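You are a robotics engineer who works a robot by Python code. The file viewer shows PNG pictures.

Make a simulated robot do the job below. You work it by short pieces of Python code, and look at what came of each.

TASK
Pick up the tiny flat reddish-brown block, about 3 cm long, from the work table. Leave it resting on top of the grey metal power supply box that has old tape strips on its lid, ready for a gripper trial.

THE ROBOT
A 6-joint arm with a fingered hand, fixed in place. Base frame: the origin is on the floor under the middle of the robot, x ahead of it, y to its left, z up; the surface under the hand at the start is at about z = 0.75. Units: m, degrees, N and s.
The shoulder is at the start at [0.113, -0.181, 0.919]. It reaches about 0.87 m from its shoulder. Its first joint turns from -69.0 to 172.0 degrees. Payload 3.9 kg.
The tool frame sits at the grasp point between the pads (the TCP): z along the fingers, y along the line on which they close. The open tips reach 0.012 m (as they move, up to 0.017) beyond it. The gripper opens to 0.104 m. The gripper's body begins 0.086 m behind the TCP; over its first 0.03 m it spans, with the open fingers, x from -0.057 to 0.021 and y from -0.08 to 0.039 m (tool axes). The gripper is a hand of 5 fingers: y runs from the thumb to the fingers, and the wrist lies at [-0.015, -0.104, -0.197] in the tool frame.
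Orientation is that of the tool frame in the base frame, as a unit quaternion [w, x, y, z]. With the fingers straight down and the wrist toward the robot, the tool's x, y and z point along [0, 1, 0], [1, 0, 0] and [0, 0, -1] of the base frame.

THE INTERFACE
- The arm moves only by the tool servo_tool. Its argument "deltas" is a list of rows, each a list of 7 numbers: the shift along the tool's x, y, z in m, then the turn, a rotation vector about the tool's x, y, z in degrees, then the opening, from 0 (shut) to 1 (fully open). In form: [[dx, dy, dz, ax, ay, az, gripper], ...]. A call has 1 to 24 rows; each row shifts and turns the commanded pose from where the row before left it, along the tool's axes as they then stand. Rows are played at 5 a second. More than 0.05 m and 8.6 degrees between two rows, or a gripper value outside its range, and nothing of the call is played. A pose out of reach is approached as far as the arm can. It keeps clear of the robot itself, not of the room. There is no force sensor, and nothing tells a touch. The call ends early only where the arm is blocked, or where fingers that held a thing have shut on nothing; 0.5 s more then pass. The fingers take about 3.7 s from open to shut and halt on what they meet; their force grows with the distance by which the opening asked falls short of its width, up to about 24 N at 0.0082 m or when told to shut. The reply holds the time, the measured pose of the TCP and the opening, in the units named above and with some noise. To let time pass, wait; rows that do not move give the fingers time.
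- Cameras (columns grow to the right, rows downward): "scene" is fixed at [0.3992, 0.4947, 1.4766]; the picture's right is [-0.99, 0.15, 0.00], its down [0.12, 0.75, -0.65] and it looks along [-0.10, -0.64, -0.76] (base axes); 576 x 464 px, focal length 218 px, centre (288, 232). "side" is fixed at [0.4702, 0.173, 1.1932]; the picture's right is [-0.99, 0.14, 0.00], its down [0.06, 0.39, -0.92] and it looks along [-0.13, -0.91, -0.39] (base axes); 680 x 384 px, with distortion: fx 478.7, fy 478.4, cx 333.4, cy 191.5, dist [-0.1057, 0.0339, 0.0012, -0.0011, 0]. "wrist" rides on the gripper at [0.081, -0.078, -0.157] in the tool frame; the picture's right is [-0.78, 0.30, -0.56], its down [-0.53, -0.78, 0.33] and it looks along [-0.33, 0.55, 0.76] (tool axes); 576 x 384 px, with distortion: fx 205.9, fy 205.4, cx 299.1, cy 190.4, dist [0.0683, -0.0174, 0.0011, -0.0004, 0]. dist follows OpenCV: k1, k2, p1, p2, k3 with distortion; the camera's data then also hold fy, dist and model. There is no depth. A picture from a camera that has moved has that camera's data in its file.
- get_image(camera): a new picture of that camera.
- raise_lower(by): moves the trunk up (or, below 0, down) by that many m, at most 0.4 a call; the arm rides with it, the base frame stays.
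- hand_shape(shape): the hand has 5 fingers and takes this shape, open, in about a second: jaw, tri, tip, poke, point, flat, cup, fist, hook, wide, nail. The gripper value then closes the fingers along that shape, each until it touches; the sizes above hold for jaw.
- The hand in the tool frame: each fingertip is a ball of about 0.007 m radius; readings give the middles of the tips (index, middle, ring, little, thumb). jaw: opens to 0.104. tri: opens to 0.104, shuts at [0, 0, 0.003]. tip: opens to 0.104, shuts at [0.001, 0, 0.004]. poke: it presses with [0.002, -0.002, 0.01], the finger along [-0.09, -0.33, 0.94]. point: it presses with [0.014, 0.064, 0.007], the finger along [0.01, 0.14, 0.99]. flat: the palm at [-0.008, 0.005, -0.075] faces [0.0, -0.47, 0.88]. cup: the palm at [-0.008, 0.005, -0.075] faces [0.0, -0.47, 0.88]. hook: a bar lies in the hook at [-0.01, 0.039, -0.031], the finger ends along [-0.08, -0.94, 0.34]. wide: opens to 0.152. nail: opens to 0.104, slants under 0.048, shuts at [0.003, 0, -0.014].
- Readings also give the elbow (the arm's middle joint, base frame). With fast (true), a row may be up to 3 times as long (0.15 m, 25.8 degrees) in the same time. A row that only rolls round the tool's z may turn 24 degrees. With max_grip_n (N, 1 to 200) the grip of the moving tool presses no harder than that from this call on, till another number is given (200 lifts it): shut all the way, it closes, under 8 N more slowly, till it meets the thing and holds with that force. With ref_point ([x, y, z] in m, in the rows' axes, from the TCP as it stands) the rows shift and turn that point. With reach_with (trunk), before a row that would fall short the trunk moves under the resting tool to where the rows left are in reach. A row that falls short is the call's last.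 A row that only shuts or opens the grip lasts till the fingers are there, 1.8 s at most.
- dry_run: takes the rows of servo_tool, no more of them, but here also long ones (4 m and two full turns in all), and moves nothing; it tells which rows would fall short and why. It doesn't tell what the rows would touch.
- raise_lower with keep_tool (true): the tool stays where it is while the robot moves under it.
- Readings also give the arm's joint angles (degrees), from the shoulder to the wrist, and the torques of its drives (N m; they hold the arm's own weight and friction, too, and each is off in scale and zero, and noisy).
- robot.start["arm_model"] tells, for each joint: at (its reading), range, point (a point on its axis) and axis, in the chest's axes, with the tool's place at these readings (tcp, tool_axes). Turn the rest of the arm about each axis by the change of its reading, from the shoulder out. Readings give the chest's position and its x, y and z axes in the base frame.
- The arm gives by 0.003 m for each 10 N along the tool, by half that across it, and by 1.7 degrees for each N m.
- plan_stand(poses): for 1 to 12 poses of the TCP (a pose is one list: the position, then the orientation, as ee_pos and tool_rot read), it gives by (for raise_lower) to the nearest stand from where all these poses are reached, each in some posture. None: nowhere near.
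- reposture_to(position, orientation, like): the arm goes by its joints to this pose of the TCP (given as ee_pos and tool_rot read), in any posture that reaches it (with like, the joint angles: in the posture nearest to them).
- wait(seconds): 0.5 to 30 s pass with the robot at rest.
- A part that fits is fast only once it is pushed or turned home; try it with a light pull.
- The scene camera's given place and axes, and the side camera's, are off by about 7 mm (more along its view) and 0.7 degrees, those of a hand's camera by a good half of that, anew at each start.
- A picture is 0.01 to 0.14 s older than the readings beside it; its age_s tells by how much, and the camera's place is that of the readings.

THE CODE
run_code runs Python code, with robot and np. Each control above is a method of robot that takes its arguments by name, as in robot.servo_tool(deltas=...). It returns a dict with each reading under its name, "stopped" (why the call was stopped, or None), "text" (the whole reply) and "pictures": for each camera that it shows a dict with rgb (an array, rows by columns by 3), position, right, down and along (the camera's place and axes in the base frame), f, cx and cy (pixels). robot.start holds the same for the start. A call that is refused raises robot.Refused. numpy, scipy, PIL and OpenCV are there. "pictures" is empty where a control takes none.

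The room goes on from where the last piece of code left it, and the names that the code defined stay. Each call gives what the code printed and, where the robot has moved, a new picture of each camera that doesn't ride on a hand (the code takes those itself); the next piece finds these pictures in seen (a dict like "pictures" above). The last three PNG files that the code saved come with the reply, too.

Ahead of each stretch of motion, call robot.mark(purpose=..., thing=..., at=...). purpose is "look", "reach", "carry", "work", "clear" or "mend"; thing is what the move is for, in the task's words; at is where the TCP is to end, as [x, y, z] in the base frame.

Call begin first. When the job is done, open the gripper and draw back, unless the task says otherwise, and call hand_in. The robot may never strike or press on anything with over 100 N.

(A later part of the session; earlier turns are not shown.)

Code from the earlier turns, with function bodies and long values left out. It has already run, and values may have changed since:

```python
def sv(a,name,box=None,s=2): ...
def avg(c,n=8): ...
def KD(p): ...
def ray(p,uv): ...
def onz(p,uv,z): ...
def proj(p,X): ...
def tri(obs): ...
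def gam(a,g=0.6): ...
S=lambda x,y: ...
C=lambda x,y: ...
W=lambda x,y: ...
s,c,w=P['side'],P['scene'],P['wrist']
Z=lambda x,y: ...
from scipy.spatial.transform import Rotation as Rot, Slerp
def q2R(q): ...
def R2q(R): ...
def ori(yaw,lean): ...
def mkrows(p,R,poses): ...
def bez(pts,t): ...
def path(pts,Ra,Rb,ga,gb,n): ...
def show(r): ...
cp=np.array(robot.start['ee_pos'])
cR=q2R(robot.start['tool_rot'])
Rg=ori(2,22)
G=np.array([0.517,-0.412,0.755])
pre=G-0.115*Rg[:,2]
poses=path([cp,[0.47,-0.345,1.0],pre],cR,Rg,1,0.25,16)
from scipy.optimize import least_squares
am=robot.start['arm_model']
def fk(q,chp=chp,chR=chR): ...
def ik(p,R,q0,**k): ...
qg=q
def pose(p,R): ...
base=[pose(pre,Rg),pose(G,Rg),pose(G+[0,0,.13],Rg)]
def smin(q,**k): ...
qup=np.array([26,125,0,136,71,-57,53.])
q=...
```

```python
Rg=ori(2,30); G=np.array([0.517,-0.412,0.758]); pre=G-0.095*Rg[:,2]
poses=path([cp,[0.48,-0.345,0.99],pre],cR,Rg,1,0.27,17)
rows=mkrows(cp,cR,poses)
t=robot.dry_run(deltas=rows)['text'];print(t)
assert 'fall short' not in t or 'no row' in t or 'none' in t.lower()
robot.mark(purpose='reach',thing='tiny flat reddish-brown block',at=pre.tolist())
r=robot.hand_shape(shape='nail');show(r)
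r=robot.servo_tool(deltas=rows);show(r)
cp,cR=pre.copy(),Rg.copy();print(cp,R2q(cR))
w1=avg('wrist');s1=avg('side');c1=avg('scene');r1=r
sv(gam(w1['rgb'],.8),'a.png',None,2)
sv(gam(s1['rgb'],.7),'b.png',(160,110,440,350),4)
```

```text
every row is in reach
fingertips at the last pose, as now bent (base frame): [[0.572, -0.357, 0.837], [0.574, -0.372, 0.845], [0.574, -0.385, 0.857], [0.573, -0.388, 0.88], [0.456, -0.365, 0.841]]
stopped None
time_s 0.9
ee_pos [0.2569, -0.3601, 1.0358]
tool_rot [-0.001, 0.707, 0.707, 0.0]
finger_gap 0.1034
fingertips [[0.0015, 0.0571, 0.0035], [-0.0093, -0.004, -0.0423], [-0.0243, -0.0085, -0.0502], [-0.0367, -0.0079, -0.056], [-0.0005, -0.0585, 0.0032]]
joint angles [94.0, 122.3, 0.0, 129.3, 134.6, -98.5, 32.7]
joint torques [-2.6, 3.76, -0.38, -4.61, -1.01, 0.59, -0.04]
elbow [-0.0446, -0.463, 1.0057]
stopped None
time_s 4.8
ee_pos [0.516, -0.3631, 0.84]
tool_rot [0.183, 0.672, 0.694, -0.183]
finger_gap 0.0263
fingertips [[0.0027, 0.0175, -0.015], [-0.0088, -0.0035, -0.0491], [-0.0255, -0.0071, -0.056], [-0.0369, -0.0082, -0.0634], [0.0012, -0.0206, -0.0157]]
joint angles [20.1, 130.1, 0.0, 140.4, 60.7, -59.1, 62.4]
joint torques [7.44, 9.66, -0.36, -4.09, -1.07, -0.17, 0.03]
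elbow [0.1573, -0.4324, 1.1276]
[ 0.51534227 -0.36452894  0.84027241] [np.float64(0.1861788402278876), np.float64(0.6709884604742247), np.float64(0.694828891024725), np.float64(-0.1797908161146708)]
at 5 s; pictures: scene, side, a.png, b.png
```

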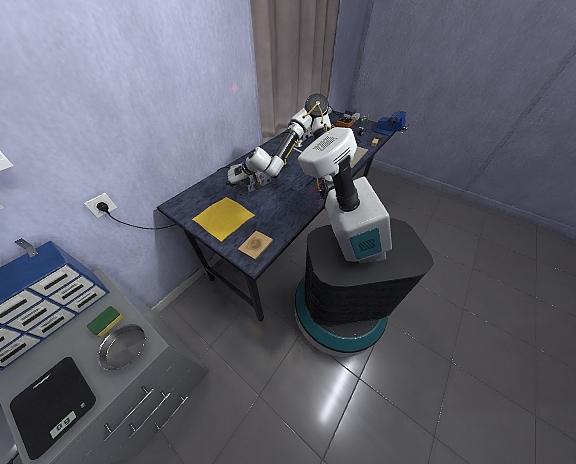

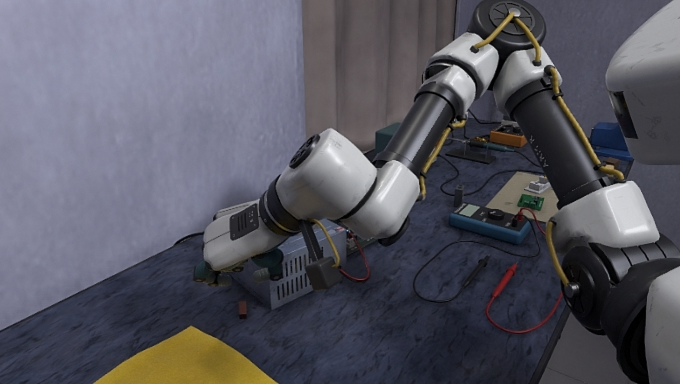

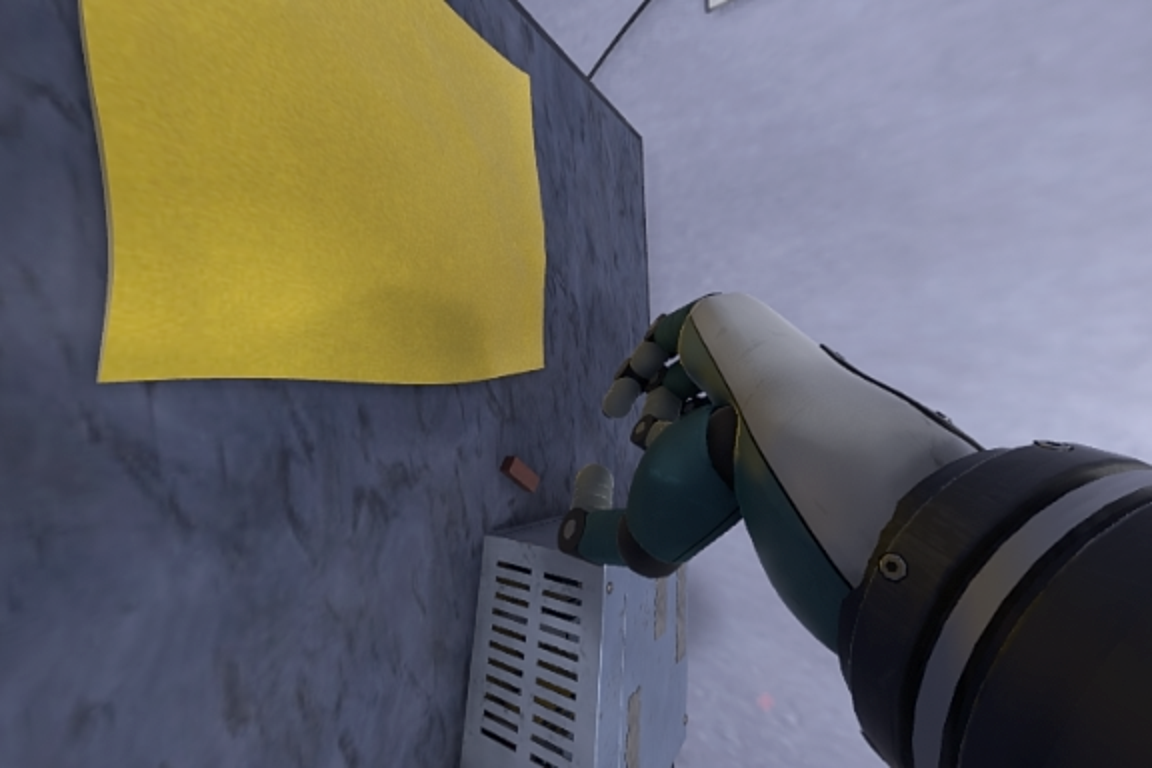

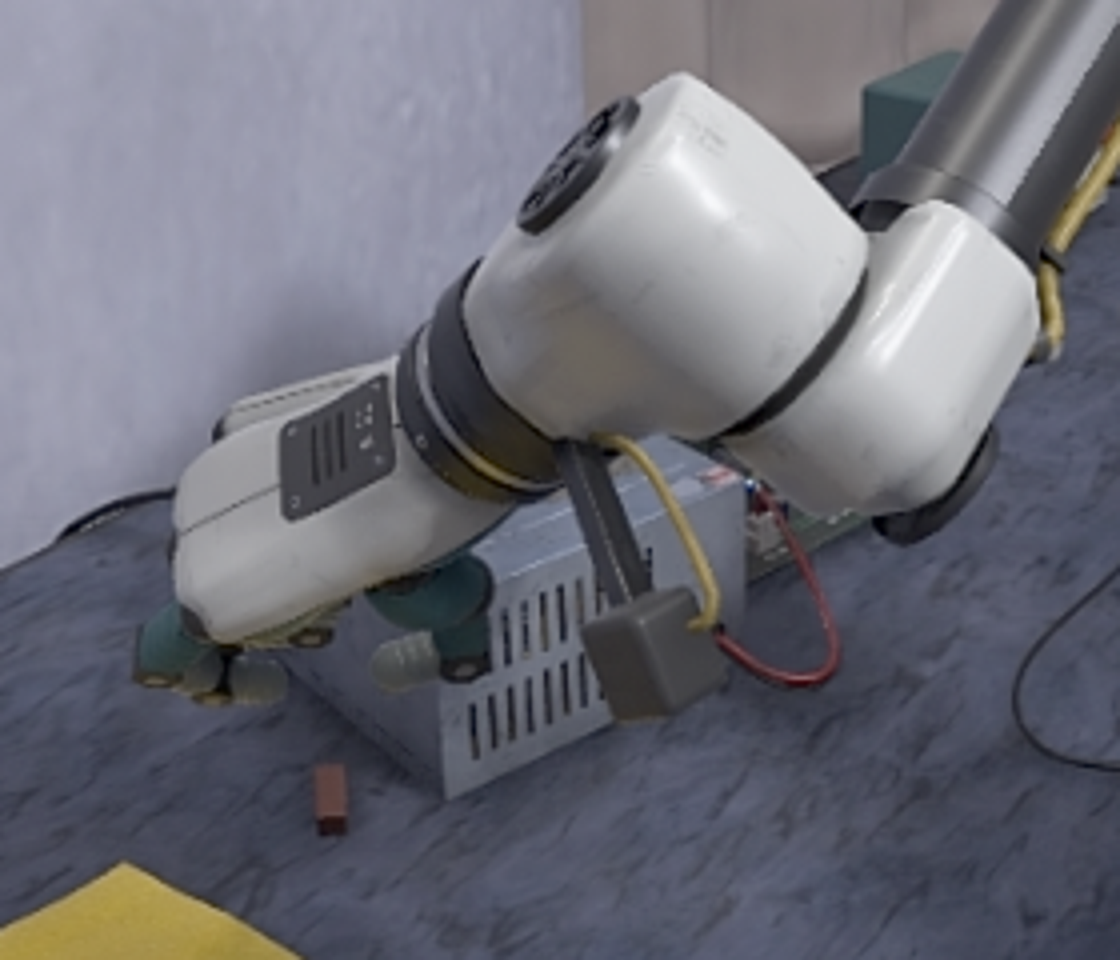

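```python
sv(gam(w1['rgb'],.6),'a.png',(230,170,350,300),8)
sv(gam(s1['rgb'],.6),'b.png',(185,240,305,335),9)
sv(gam(w['rgb'],.7),'c.png',(180,60,330,200),7)
r=robot.get_image(camera='wrist');show(r)
print({k:v for k,v in w1.items() if k!='rgb'})
```

```text
stopped None
time_s None
ee_pos None
tool_rot None
finger_gap None
fingertips None
joint angles None
joint torques None
elbow None
{'position': array([ 0.4324, -0.2161,  0.9366]), 'right': array([ 0.3116, -0.3842,  0.8691]), 'down': array([-0.7576, -0.6525, -0.0168]), 'along': array([ 0.5735, -0.6532, -0.4944]), 'f': 205.9, 'cx': 299.1, 'cy': 190.4, 'fy': 205.4, 'dist': array([ 0.0683, -0.0174,  0.0011, -0.0004,  0.    ]), 'model': 'radial', 'age_s': 0.03}
at 5 s; pictures: a.png, b.png, c.png
```

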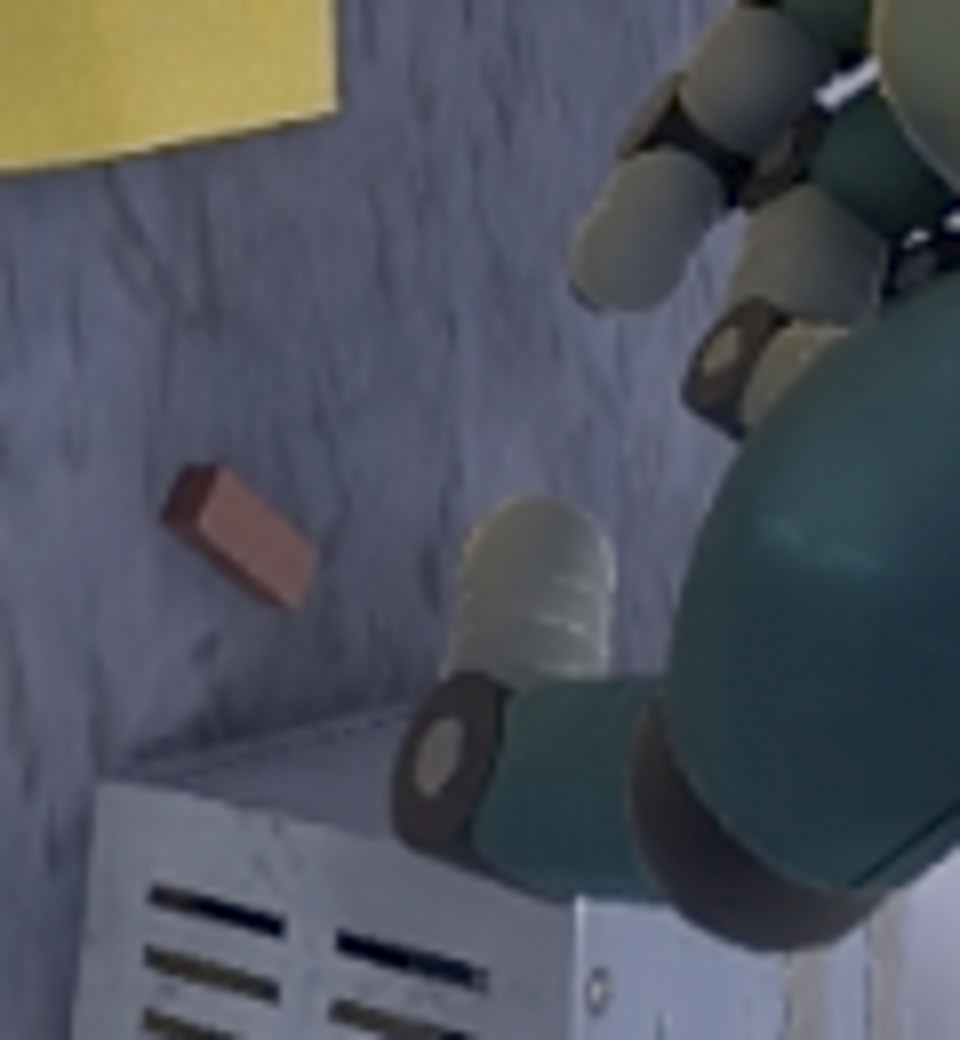

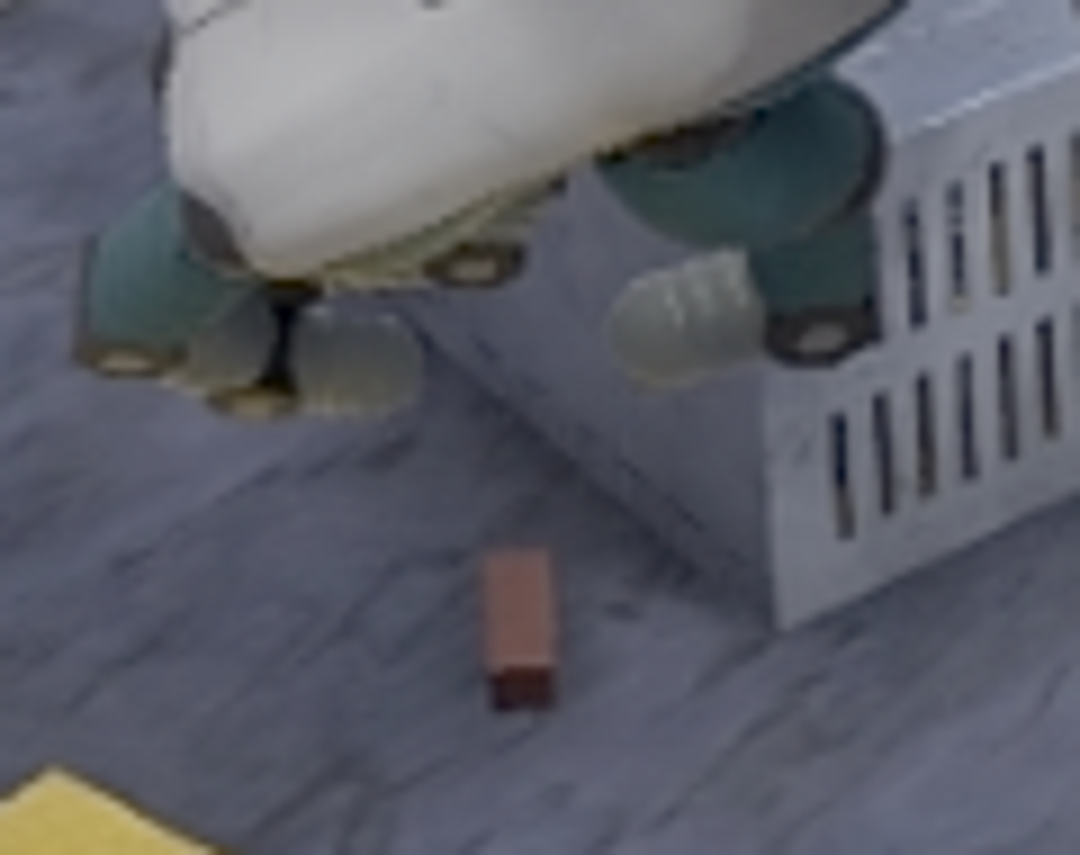

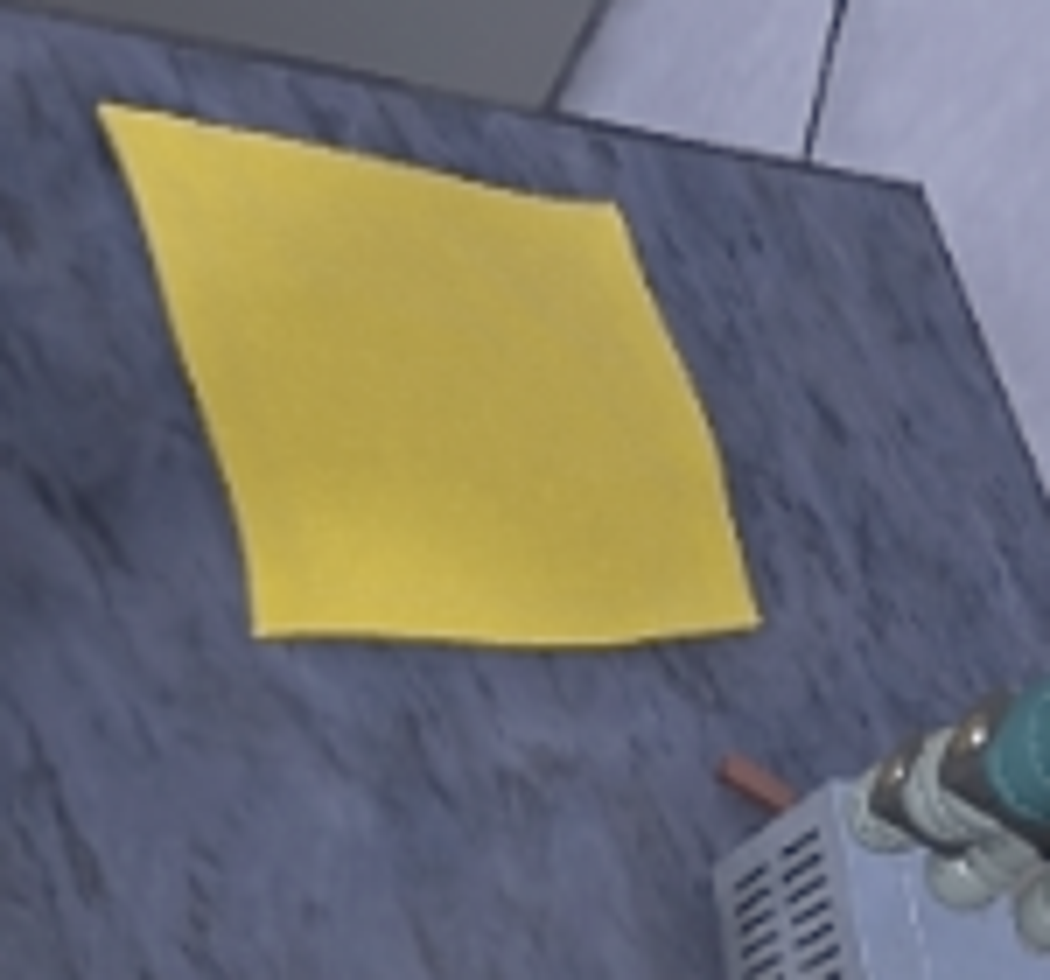

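```python
def crop(x0,y0,k): return lambda x,y:np.array((x0+x/k-.5,y0+y/k-.5))
A=crop(230,170,8);B=crop(185,240,9);Cw=crop(180,60,7);Dw=crop(260,140,9);C4=crop(140,50,4)
cams={'w0':(w,'w'),'w1':(w1,'w'),'s':(s1,'s'),'c':(c,'c')}
def corr(p,e):
    M=np.array([p['right'],p['down'],p['along']]).T
    M2=M@Rot.from_rotvec(e[3:]).as_matrix();o=dict(p)
    o['position']=p['position']+M@e[:3];o['right'],o['down'],o['along']=M2.T;return o
feat={ # name:(height over table or None, obs)
'cl1':(.002,{'w0':Cw(762,623),'w1':A(338,110),'s':B(55,768),'c':C(253,538)}),
'cl2':(.002,{'w0':Cw(254,637),'w1':W(98,382),'c':C(457,667)}),
'cl3':(.002,{'w0':Cw(98,103),'c':C(220,855)}),
'cl4':(.002,{'w0':Cw(616,204),'w1':W(528,75),'c':C(13,696)}),
'tab':(0,{'w0':Cw(921,185),'w1':W(642,136),'c':C4(68,630)}),
'bb':(0,{'w0':Dw(196,392),'w1':A(101,783),'s':B(782,632),'c':C(411,507)}),
'bt':(None,{'w0':Dw(349,286),'s':S(442,462),'c':C(398,415)}),
'bbr':(0,{'w0':Dw(272,893),'s':S(832,522),'c':C(568,432)}),
'screw':(None,{'w1':A(598,990),'s':S(471,434)}),
'screw2':(None,{'w1':W(686,720),'s':S(551,174)}),
'pcb':(None,{'s':S(1076,291),'w0':W(644,629)}),
'k1':(None,{'w1':A(221,466),'s':B(488,669)}),
'k2':(None,{'w1':A(196,524),'s':B(557,664)}),
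'k3':(None,{'w1':A(297,610),'s':B(550,548)}),
'k4':(None,{'w1':A(320,553),'s':B(483,552)}),
'k1b':(0,{'w1':A(188,464),'s':B(491,711)}),
'k2b':(0,{'w1':A(162,519),'s':B(557,706)}),
'tj':(None,{'w1':A(440,757),'s':B(823,337)}),
}
p1=np.array(r1['ee_pos']);R1=q2R(r1['tool_rot'])
known=[(p1+R1@r1['fingertips'][0],{'w1':A(628,258),'s':B(372,365)}),(p1+R1@r1['fingertips'][4],{'w1':A(539,568),'s':B(665,328)})]
def BA(v=True):
    names=list(feat);X0=[tri([(cams[k][0],u) for k,u in feat[n][1].items()])[0] for n in names]
    wk=[k for k in cams if k[0]=='w']
    def get(x):
        E={'w':x[:6],'s':x[6:12],'c':x[12:18]};cs={k:corr(p,E[t]) for k,(p,t) in cams.items()}
        o=19+3*len(names)
        for i,k in enumerate(wk): cs[k]=corr(cs[k],x[o+6*i:o+6*i+6])
        return cs
    def f(x):
        cs=get(x);res=[x[:3]/.003,x[3:6]/.005,x[6:9]/[.005,.005,.009],x[9:12]/.009,x[12:15]/[.005,.005,.009],x[15:18]/.009]
        o=19+3*len(names);res.append(x[o:]/np.tile([.0005]*3+[.0015]*3,len(wk)))
        for i,n in enumerate(names):
            X=x[19+3*i:22+3*i];h,ob=feat[n]
            if h is not None: res.append([(X[2]-x[18]-h)/.001])
            for k,u in ob.items(): res.append((proj(cs[k],X)[0]-u)/.5)
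        for X,ob in known:
            for k,u in ob.items(): res.append((proj(cs[k],X)[0]-u)/1.0)
        return np.concatenate(res)
    r=least_squares(f,np.r_[np.zeros(18),.755,np.ravel(X0),np.zeros(6*len(wk))],loss='soft_l1',x_scale=.001)
    x=r.x;sd=np.sqrt(np.diag(np.linalg.inv(r.jac.T@r.jac)));cs=get(x)
    Xs={n:x[19+3*i:22+3*i] for i,n in enumerate(names)}
    print('cost',r.cost,'table',x[18],sd[18],x[:18].round(4))
    if v:
      for i,n in enumerate(names): print(n,Xs[n].round(4),sd[19+3*i:22+3*i].round(4),{k:(proj(cs[k],Xs[n])[0]-u).round(1).tolist() for k,u in feat[n][1].items()})
    for X,ob in known: print(X.round(4),{k:(proj(cs[k],X)[0]-u).round(1).tolist() for k,u in ob.items()})
    return x,Xs,cs
xb,Xs,cs=BA()
K=np.array([Xs[k] for k in ['k1','k2','k3','k4']]);print('top centre',K.mean(0));d=K[0]+K[1]-K[2]-K[3];print('yaw',np.degrees(np.arctan2(-d[0],d[1])),np.linalg.norm(d)/2,np.linalg.norm(K[0]+K[3]-K[1]-K[2])/2)
print('thumb joint cap in tool',R1.T@(Xs['tj']-p1))
```

```text
cost 9.700992726754226 table 0.7521498596464414 0.001667969581722915 [ 0.0019  0.0028 -0.0017 -0.0029  0.0003  0.0026 -0.0016  0.0009  0.0048
 -0.0001 -0.0041  0.0039 -0.0032  0.0005 -0.0027  0.0006 -0.0092 -0.0104]
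cl1 [ 0.5973 -0.393   0.7552] [0.0018 0.0024 0.0018] {'w0': [0.0, 0.1], 'w1': [-0.2, 0.3], 's': [-0.3, 0.1], 'c': [-0.1, 0.3]}
cl2 [ 0.4568 -0.2438  0.7539] [0.0013 0.0018 0.0019] {'w0': [0.9, -0.2], 'w1': [-0.1, 0.0], 'c': [-0.2, -0.1]}
cl3 [ 0.6041 -0.1032  0.754 ] [0.0027 0.0024 0.0019] {'w0': [-0.0, -0.0], 'c': [-0.0, -0.1]}
cl4 [ 0.7459 -0.2529  0.7543] [0.0031 0.0022 0.0018] {'w0': [-0.0, 0.2], 'w1': [0.1, -0.0], 'c': [0.1, 0.6]}
tab [ 0.9279 -0.3667  0.7519] [0.0044 0.003  0.0019] {'w0': [-0.3, -0.2], 'w1': [0.2, 0.1], 'c': [0.0, -0.1]}
bb [ 0.4822 -0.4174  0.7522] [0.0013 0.0023 0.0017] {'w0': [-0.1, 0.2], 'w1': [-0.1, -0.1], 's': [-0.0, -0.2], 'c': [0.1, 0.1]}
bt [ 0.4821 -0.4185  0.8339] [0.0013 0.0021 0.0016] {'w0': [0.1, -0.0], 's': [0.1, 0.0], 'c': [-0.3, -0.0]}
bbr [ 0.3574 -0.496   0.7522] [0.0016 0.0024 0.0018] {'w0': [-0.2, 0.1], 's': [-0.2, -0.0], 'c': [0.3, -0.3]}
screw [ 0.4737 -0.4287  0.836 ] [0.0013 0.0049 0.0027] {'w1': [0.1, 0.1], 's': [-0.1, 0.2]}
screw2 [ 0.44   -0.6032  0.8366] [0.0015 0.0092 0.0034] {'w1': [-0.0, -0.1], 's': [0.2, -0.1]}
pcb [ 0.2372 -0.635   0.7572] [0.0019 0.0037 0.0036] {'s': [0.0, 0.0], 'w0': [0.0, -0.0]}
k1 [ 0.5289 -0.4028  0.7598] [0.0016 0.0033 0.0027] {'w1': [0.2, 0.0], 's': [0.1, 0.3]}
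k2 [ 0.518  -0.4019  0.7609] [0.0015 0.0033 0.0027] {'w1': [-0.1, -0.0], 's': [-0.0, -0.1]}
k3 [ 0.5198 -0.4338  0.7605] [0.0016 0.004  0.003 ] {'w1': [0.0, 0.0], 's': [0.0, 0.0]}
k4 [ 0.5309 -0.4346  0.7598] [0.0017 0.0039 0.003 ] {'w1': [0.3, 0.0], 's': [0.1, 0.3]}
k1b [ 0.5292 -0.4032  0.7519] [0.0014 0.0025 0.0019] {'w1': [-0.0, -0.1], 's': [0.1, -0.2]}
k2b [ 0.5189 -0.4032  0.7521] [0.0014 0.0025 0.0019] {'w1': [-0.3, -0.0], 's': [-0.1, -0.3]}
tj [ 0.4722 -0.3476  0.854 ] [0.0013 0.0036 0.0024] {'w1': [-0.0, -0.0], 's': [-0.0, -0.0]}
[ 0.5333 -0.3527  0.8515] {'w1': [-0.3, 0.2], 's': [1.7, 0.1]}
[ 0.4952 -0.3548  0.8532] {'w1': [0.4, -0.3], 's': [-0.8, -0.1]}
top centre [ 0.52439866 -0.41826385  0.76026493]
yaw 3.307009920152011 0.031900153385980165 0.011032572717860902
thumb joint cap in tool [ 0.00767522 -0.04343974 -0.02023648]
at 5 s; pictures: none, as the robot has not moved
```

```python
mid=np.array([0.002,-0.0015,-0.0153])
Rg=ori(-11,26)
M=np.array([0.5248,-0.4113,0.7595]);G=M-Rg@mid
q,e=ik(G-[0,0,.004],Rg,qup);print(G,q.round(0),e,fk(q)[2][3].round(3),smin(q))
near=G-0.019*Rg[:,2]
poses=path([cp,near-0.03*Rg[:,2],near],cR,Rg,0.27,0.225,8)
rows=mkrows(cp,cR,poses)
t=robot.dry_run(deltas=mkrows(cp,cR,poses+[(G-[0,0,.005],Rg,.225)]))['text'];print(t)
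assert 'every row' in t and smin(q)>0.08
robot.mark(purpose='reach',thing='tiny flat reddish-brown block',at=G.tolist())
r=robot.servo_tool(deltas=rows);show(r)
cp,cR=near.copy(),Rg.copy();print(cp,np.round(R2q(cR),3))
w2=avg('wrist');s2=avg('side');r2=r
sv(gam(w2['rgb'],.6),'a.png',(245,170,365,310),8)
sv(gam(s2['rgb'],.6),'b.png',(185,240,305,335),9)
sv(gam(w2['rgb'],.8),'c.png',None,2)
```

```text
[ 0.52464967 -0.41993463  0.74662519] [  4. 114.   0. 133.  45. -67.  71.] 8.031621344605326e-15 [ 0.186 -0.484  1.037] 0.19541773617218403
every row is in reach
fingertips at the last pose, as now bent (base frame): [[0.543, -0.412, 0.756], [0.523, -0.404, 0.792], [0.518, -0.414, 0.806], [0.515, -0.422, 0.817], [0.505, -0.405, 0.757]]
stopped None
time_s 7.6
ee_pos [0.5253, -0.4095, 0.765]
tool_rot [0.142, 0.751, 0.621, -0.174]
finger_gap 0.0238
fingertips [[0.0016, 0.0194, -0.0131], [-0.0086, -0.0043, -0.0469], [-0.0256, -0.0072, -0.0543], [-0.0356, -0.0079, -0.0627], [0.0022, -0.0205, -0.0143]]
joint angles [7.7, 119.2, 0.0, 134.4, 50.2, -66.0, 72.0]
joint torques [9.17, 9.95, -0.36, -2.77, -1.09, -0.35, -0.04]
elbow [0.1848, -0.4732, 1.0671]
[ 0.52623893 -0.4117586   0.76370228] [ 0.143  0.752  0.62  -0.174]
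at 8 s; pictures: scene, side, a.png, b.png, c.png
```

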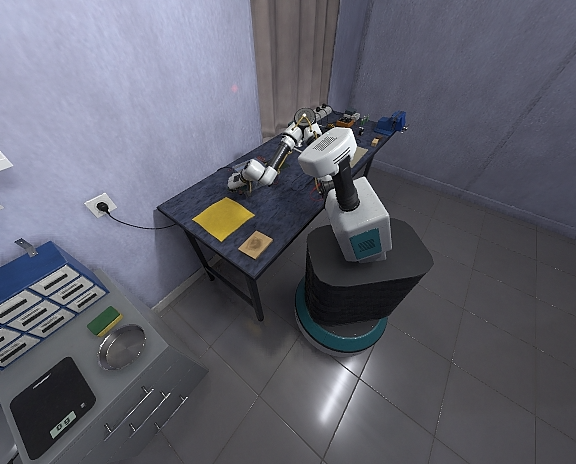

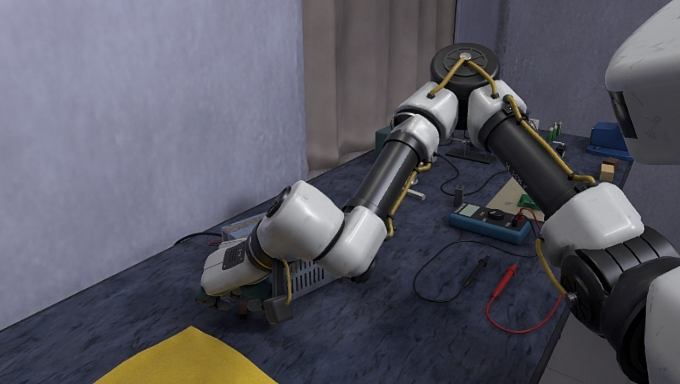

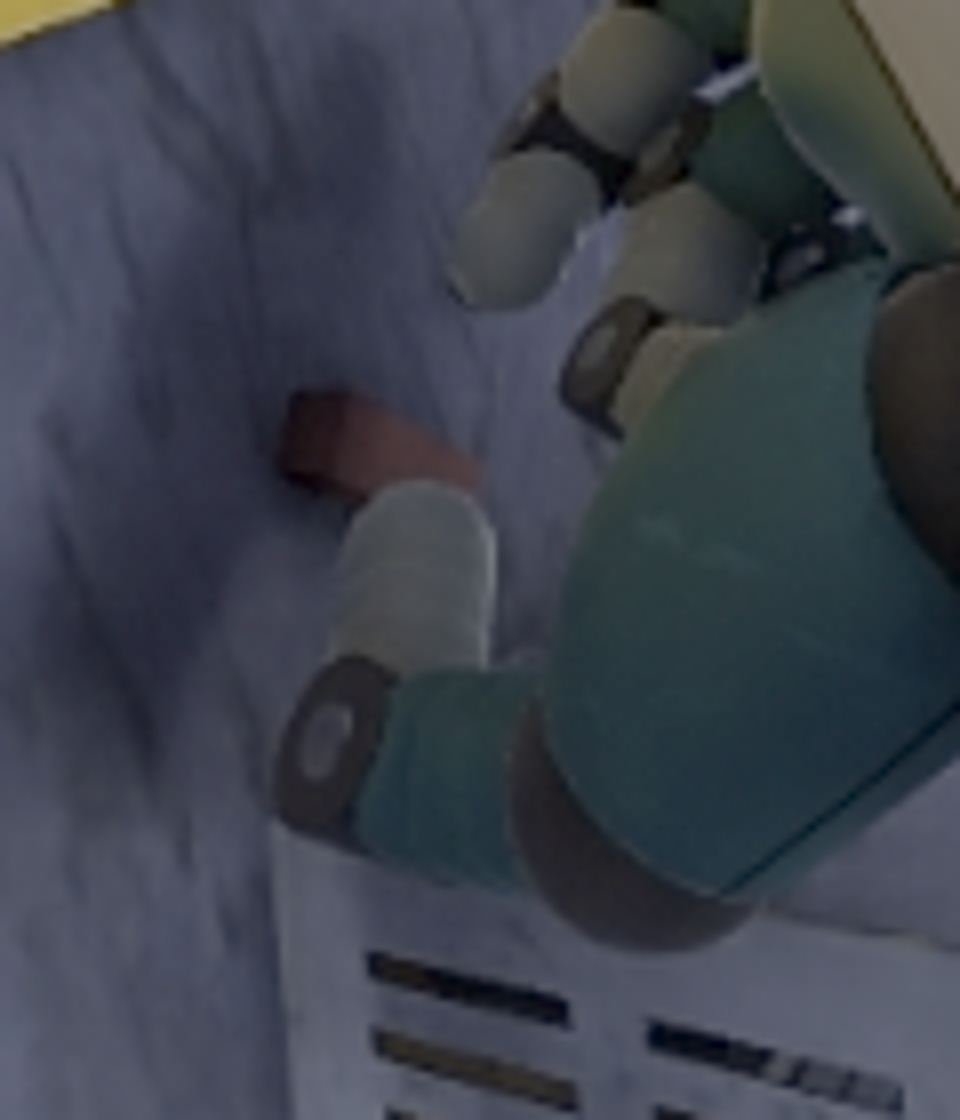

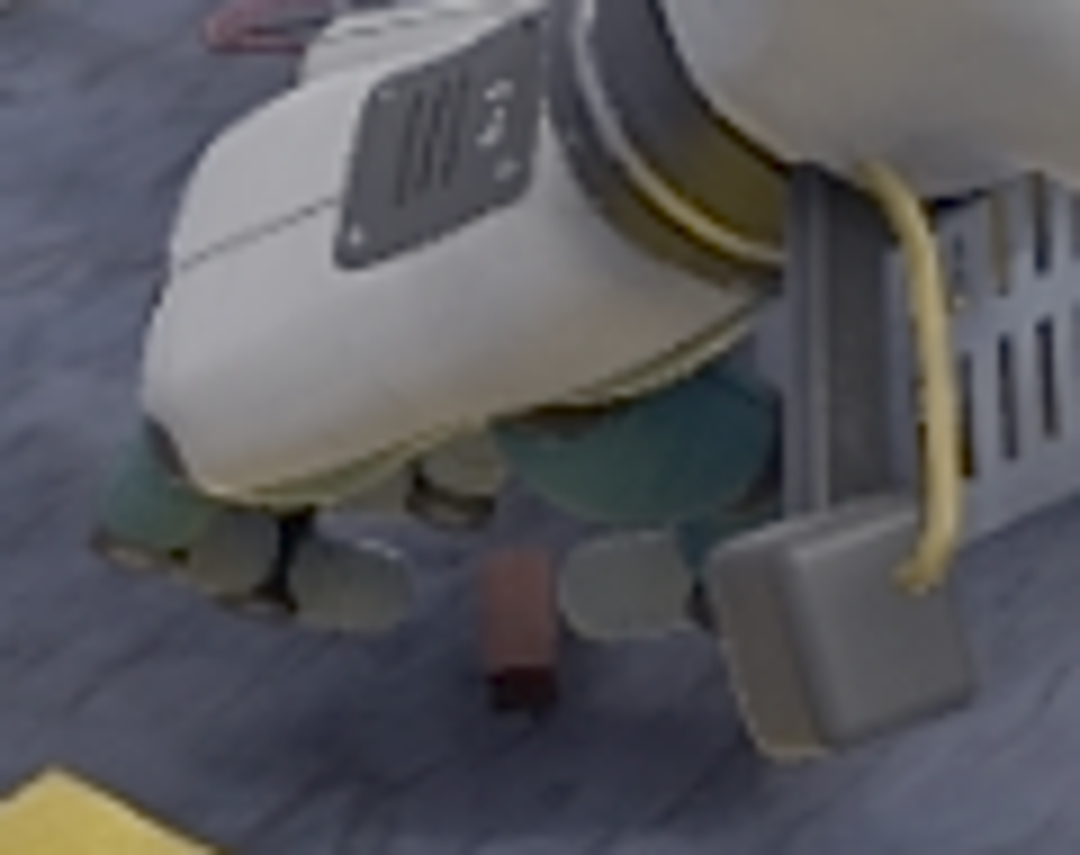

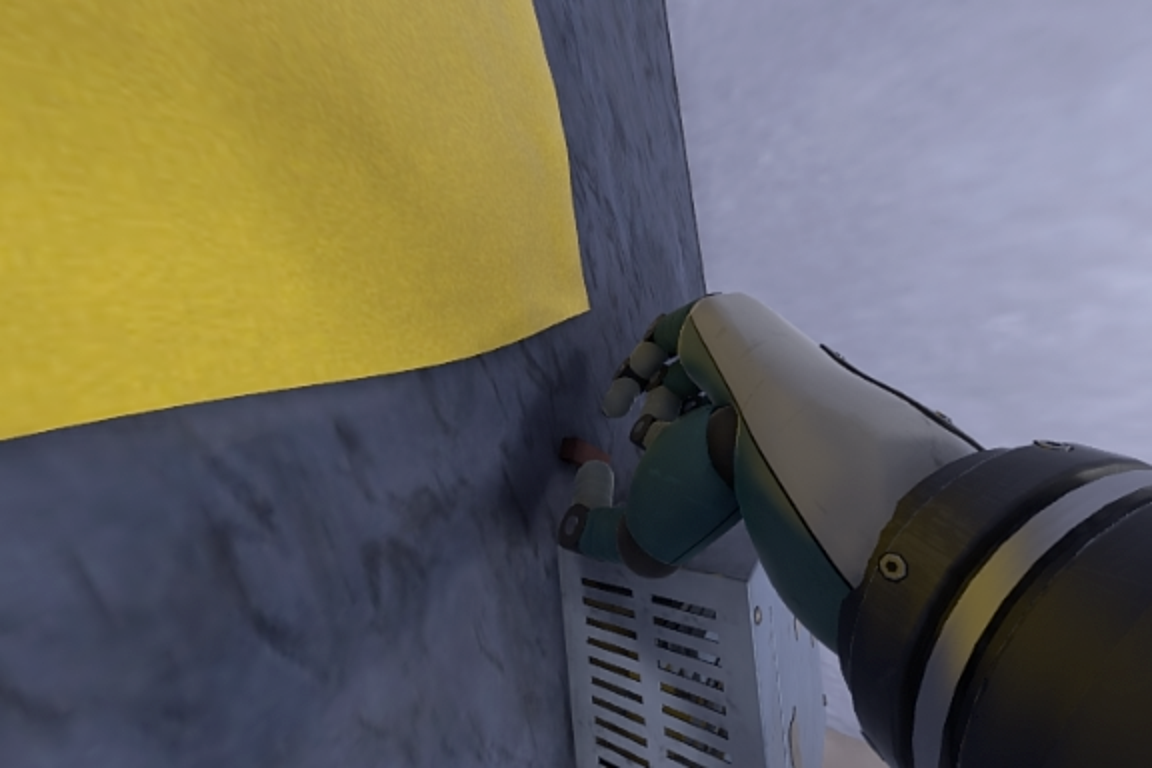

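```python
A2=crop(245,170,8)
cams['w2']=(w2,'w')
feat['cl1'][1]['w2']=W(590,309)
feat['k1'][1]['w2']=A2(348,391);feat['k1b'][1]['w2']=A2(294,396);feat['k2b'][1]['w2']=A2(278,468);feat['k2'][1]['w2']=A2(333,468);feat['k4'][1]['w2']=A2(483,466)
feat['screw'][1]['w2']=W(758,615);feat['screw2'][1]['w2']=W(824,700);feat['bt'][1]['w2']=W(749,581)
p2=np.array(r2['ee_pos']);R2=q2R(r2['tool_rot'])
known+=[(p2+R2@[0.002,0.018,-0.014],{'w2':A2(507,258),'s':B(362,585)}),(p2+R2@[0.0017,-0.0198,-0.015],{'w2':A2(421,553),'s':B(615,587)})]
xb,Xs,cs=BA()
K=np.array([Xs[k] for k in ['k1','k2','k3','k4']]);print('top centre',K.mean(0))
# tool pose from the wrist camera's place
def camR(p): return np.array([p['right'],p['down'],p['along']]).T
print(w2['position']-R2@[0.081,-0.078,-0.157], w1['position']-R1@[0.081,-0.078,-0.157],p1)
print('tips seen',tri([(cs['w2'],A2(507,258)),(cs['s'],B(362,585))]),tri([(cs['w2'],A2(421,553)),(cs['s'],B(615,587))]))
```

```text
cost 18.561382941435337 table 0.7522446762391648 0.0015336373279905223 [ 0.0021  0.0043 -0.0022 -0.0013 -0.0003  0.0035 -0.0029 -0.0001  0.0051
 -0.0012 -0.0019  0.0013 -0.0029  0.0005 -0.0043  0.0007 -0.0086 -0.0109]
cl1 [ 0.5966 -0.3928  0.7554] [0.0015 0.0021 0.0016] {'w0': [-0.0, 0.2], 'w1': [-0.2, 0.2], 's': [-0.4, -0.0], 'c': [-0.0, 0.3], 'w2': [-0.0, 0.0]}
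cl2 [ 0.4559 -0.2439  0.7541] [0.0012 0.0017 0.0018] {'w0': [0.9, -0.1], 'w1': [-0.1, 0.0], 'c': [-0.1, -0.1]}
cl3 [ 0.6037 -0.1028  0.7541] [0.0025 0.0022 0.0018] {'w0': [-0.0, -0.0], 'c': [-0.0, -0.1]}
cl4 [ 0.7457 -0.2526  0.7544] [0.0028 0.002  0.0017] {'w0': [-0.1, 0.2], 'w1': [0.1, -0.0], 'c': [0.1, 0.6]}
tab [ 0.9278 -0.3664  0.752 ] [0.004  0.003  0.0018] {'w0': [-0.4, -0.1], 'w1': [0.2, 0.1], 'c': [-0.0, -0.1]}
bb [ 0.4815 -0.4173  0.7523] [0.001  0.0021 0.0016] {'w0': [-0.1, 0.2], 'w1': [-0.1, -0.2], 's': [-0.0, -0.2], 'c': [0.2, 0.1]}
bt [ 0.4821 -0.4172  0.8354] [0.0009 0.0022 0.0013] {'w0': [0.1, -0.8], 's': [-0.3, -0.4], 'c': [-0.4, -0.1], 'w2': [-0.3, 0.3]}
bbr [ 0.3567 -0.4959  0.7523] [0.0014 0.0023 0.0017] {'w0': [-0.2, 0.1], 's': [-0.2, 0.0], 'c': [0.3, -0.3]}
screw [ 0.473  -0.4286  0.8362] [0.0009 0.0024 0.0013] {'w1': [0.2, -0.0], 's': [0.1, 0.2], 'w2': [-0.1, 0.0]}
screw2 [ 0.4393 -0.6033  0.8362] [0.0012 0.0041 0.0016] {'w1': [-0.0, 0.0], 's': [0.2, 0.0], 'w2': [0.1, -0.1]}
pcb [ 0.2365 -0.6341  0.758 ] [0.0016 0.0034 0.0033] {'s': [0.0, 0.0], 'w0': [0.0, -0.0]}
k1 [ 0.5282 -0.4032  0.7593] [0.0013 0.0031 0.0025] {'w1': [0.1, 0.2], 's': [0.2, 0.3], 'w2': [0.1, -0.1]}
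k2 [ 0.5176 -0.4016  0.7611] [0.0013 0.0035 0.0028] {'w1': [0.0, -0.4], 's': [-0.2, -0.0], 'w2': [-0.0, 0.5]}
k3 [ 0.519  -0.4337  0.7605] [0.0013 0.0038 0.0028] {'w1': [0.0, 0.0], 's': [0.0, 0.0]}
k4 [ 0.53   -0.4347  0.7596] [0.0014 0.0036 0.0025] {'w1': [0.2, 0.2], 's': [0.2, 0.3], 'w2': [0.0, -0.2]}
k1b [ 0.5278 -0.4029  0.7519] [0.0012 0.0024 0.0018] {'w1': [-0.4, 0.2], 's': [0.5, -0.1], 'w2': [0.4, -0.6]}
k2b [ 0.5182 -0.4029  0.7521] [0.001  0.0023 0.0017] {'w1': [-0.4, -0.1], 's': [-0.1, -0.2], 'w2': [0.1, 0.1]}
tj [ 0.4718 -0.3495  0.8531] [0.0011 0.0033 0.0022] {'w1': [-0.0, -0.0], 's': [-0.0, -0.0]}
[ 0.5333 -0.3527  0.8515] {'w1': [-0.2, -0.6], 's': [1.3, 0.2]}
[ 0.4952 -0.3548  0.8532] {'w1': [0.5, -1.4], 's': [-1.1, 0.0]}
[ 0.5445 -0.4051  0.7767] {'w2': [0.3, 1.1], 's': [1.6, -0.1]}
[ 0.5074 -0.3978  0.7778] {'w2': [-0.2, 0.8], 's': [-0.5, 0.1]}
top centre [ 0.52369495 -0.41829987  0.76013036]
[ 0.52543368 -0.40605217  0.76596837] [ 0.5140599  -0.36234648  0.84048742] [ 0.516  -0.3631  0.84  ]
tips seen (array([ 0.5472, -0.4085,  0.7741]), [array([0.2, 0.1]), array([-0. ,  0.1])]) (array([ 0.5064, -0.3916,  0.7822]), [array([0.2, 0.1]), array([-0. ,  0.1])])
at 8 s; pictures: none, as the robot has not moved
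```

```python
G=cp+np.array([-0.0027,-0.0102,-0.0185])
robot.mark(purpose='reach',thing='tiny flat reddish-brown block',at=G.tolist())
r=robot.servo_tool(deltas=mkrows(cp,cR,path([cp,G],cR,cR,.225,.225,4)),max_grip_n=5);show(r)
cp=G.copy();print(cp)
w3=avg('wrist');s3=avg('side');r3=r
sv(gam(w3['rgb'],.5),'a.png',(245,170,365,310),8)
sv(gam(s3['rgb'],.5),'b.png',(185,240,305,335),9)
```

```text
stopped None
time_s 8.9
ee_pos [0.5223, -0.4178, 0.7479]
tool_rot [0.142, 0.751, 0.621, -0.174]
finger_gap 0.0238
fingertips [[0.0016, 0.0194, -0.0131], [-0.0086, -0.0043, -0.0469], [-0.0256, -0.0072, -0.0543], [-0.0356, -0.0079, -0.0627], [0.0022, -0.0205, -0.0143]]
joint angles [6.2, 113.6, 0.0, 133.8, 46.1, -68.2, 69.9]
joint torques [8.21, 11.22, -0.28, -2.11, -1.11, -0.17, 0.03]
elbow [0.1806, -0.4842, 1.0376]
[ 0.52353893 -0.4219586   0.74520228]
at 9 s; pictures: scene, side, a.png, b.png
```

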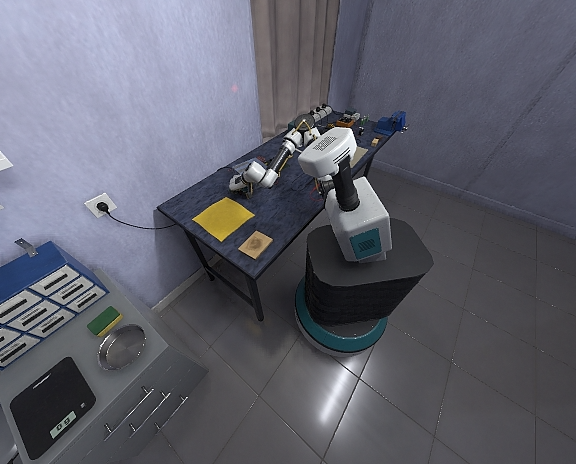

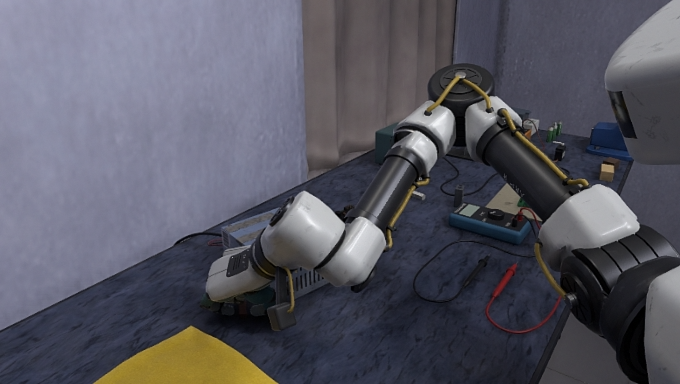

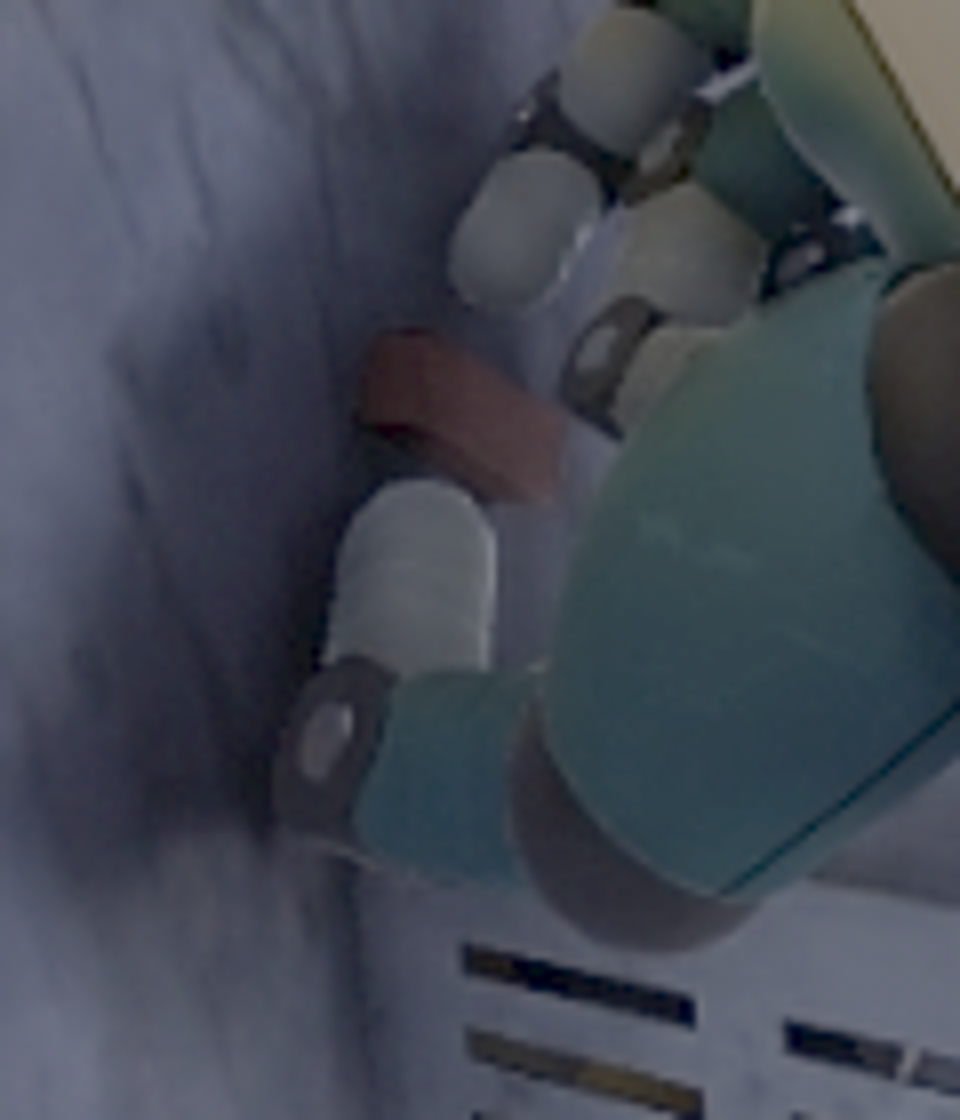

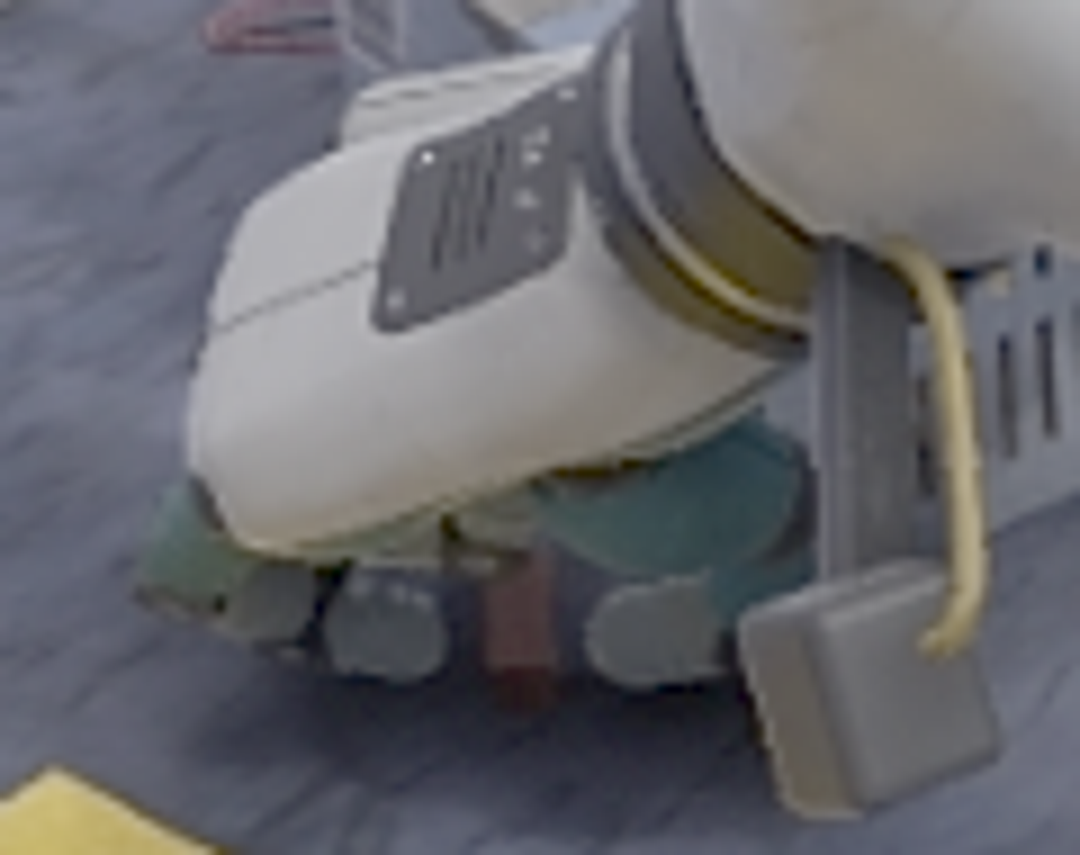

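```python
print(w3['position']-w2['position'],np.array(r3['ee_pos'])-p2, Rot.from_matrix(camR(w3)@camR(w2).T).as_rotvec(degrees=True))
cw3=corr(w3,xb[:6]);cw2=corr(w2,xb[:6])
for n in ['k1','k2','k3','k4','k1b','k2b','bb']: print(n,((proj(cw3,Xs[n])[0]+.5-[245,170])*8).round(0))
p3=np.array(r3['ee_pos']);R3=q2R(r3['tool_rot'])
for i in [0,4]:
    X=p3+R3@r3['fingertips'][i];print(X.round(4),((proj(cs['s'],X)[0]+.5-[185,240])*9).round(0))
for rr in [r1,r2,r3]: print(rr['chest position'],fk(rr['joint angles'],chp=np.array(rr['chest position']),chR=np.array(rr['chest axes']).T)[0].round(4),rr['ee_pos'])
a=w3['rgb'].astype(float);sv(np.clip(a*3.2,0,255).astype(np.uint8),'a.png',(255,180,335,290),10)
a=s3['rgb'].astype(float);sv(np.clip(a*3.2,0,255).astype(np.uint8),'b.png',(205,290,285,335),13)
```

```text
[-0.0023 -0.0118 -0.0165] [-0.003  -0.0083 -0.0171] [-0.0227183   0.04452416 -0.04167901]
k1 [421. 337.]
k2 [406. 425.]
k3 [544. 509.]
k4 [557. 424.]
k1b [363. 340.]
k2b [344. 423.]
bb [339. 809.]
[ 0.5427 -0.4144  0.7589] [401. 638.]
[ 0.5038 -0.4059  0.7599] [643. 647.]
[0.0782, -0.0044, 0.9335] [ 0.5142 -0.3616  0.8439] [0.516, -0.3631, 0.84]
[0.0783, -0.0046, 0.9334] [ 0.5242 -0.4072  0.7684] [0.5253, -0.4095, 0.765]
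[0.0783, -0.0048, 0.9335] [ 0.5214 -0.4176  0.7502] [0.5223, -0.4178, 0.7479]
at 9 s; pictures: a.png, b.png
```

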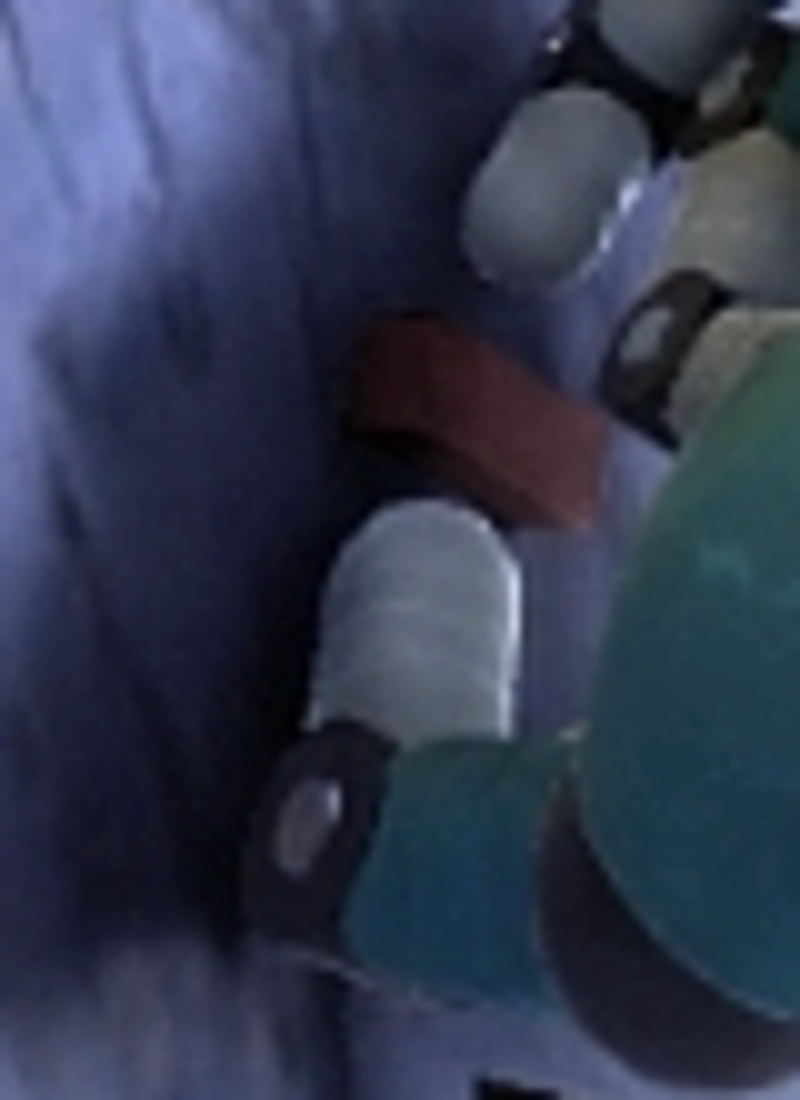

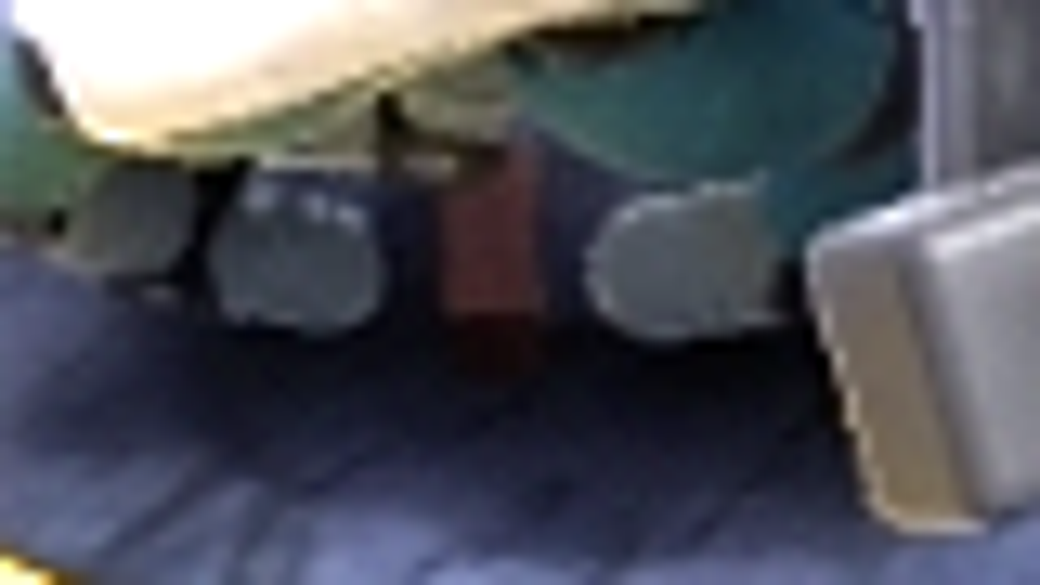

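```python
r=robot.servo_tool(deltas=[[0,0,0,0,0,0,0]],max_grip_n=5);show(r);r4=r
w4=avg('wrist',4);s4=avg('side',4)
def br(p,k=3): return np.clip(p['rgb'].astype(float)*k,0,255).astype(np.uint8)
sv(br(w4),'a.png',(255,180,335,290),9)
sv(br(s4),'b.png',(205,290,285,335),13)
```

```text
stopped None
time_s 10.5
ee_pos [0.5223, -0.4178, 0.7479]
tool_rot [0.142, 0.751, 0.621, -0.174]
finger_gap 0.007
fingertips [[0.0041, 0.0082, -0.0128], [-0.0081, -0.0039, -0.0497], [-0.0258, -0.0068, -0.0593], [-0.0358, -0.0081, -0.065], [0.0017, -0.0154, -0.0156]]
joint angles [6.3, 113.6, 0.0, 133.8, 46.1, -68.2, 69.8]
joint torques [8.39, 10.48, -0.33, -1.85, -1.19, -0.2, -0.01]
elbow [0.1832, -0.4862, 1.0366]
at 10 s; pictures: scene, side, a.png, b.png
```

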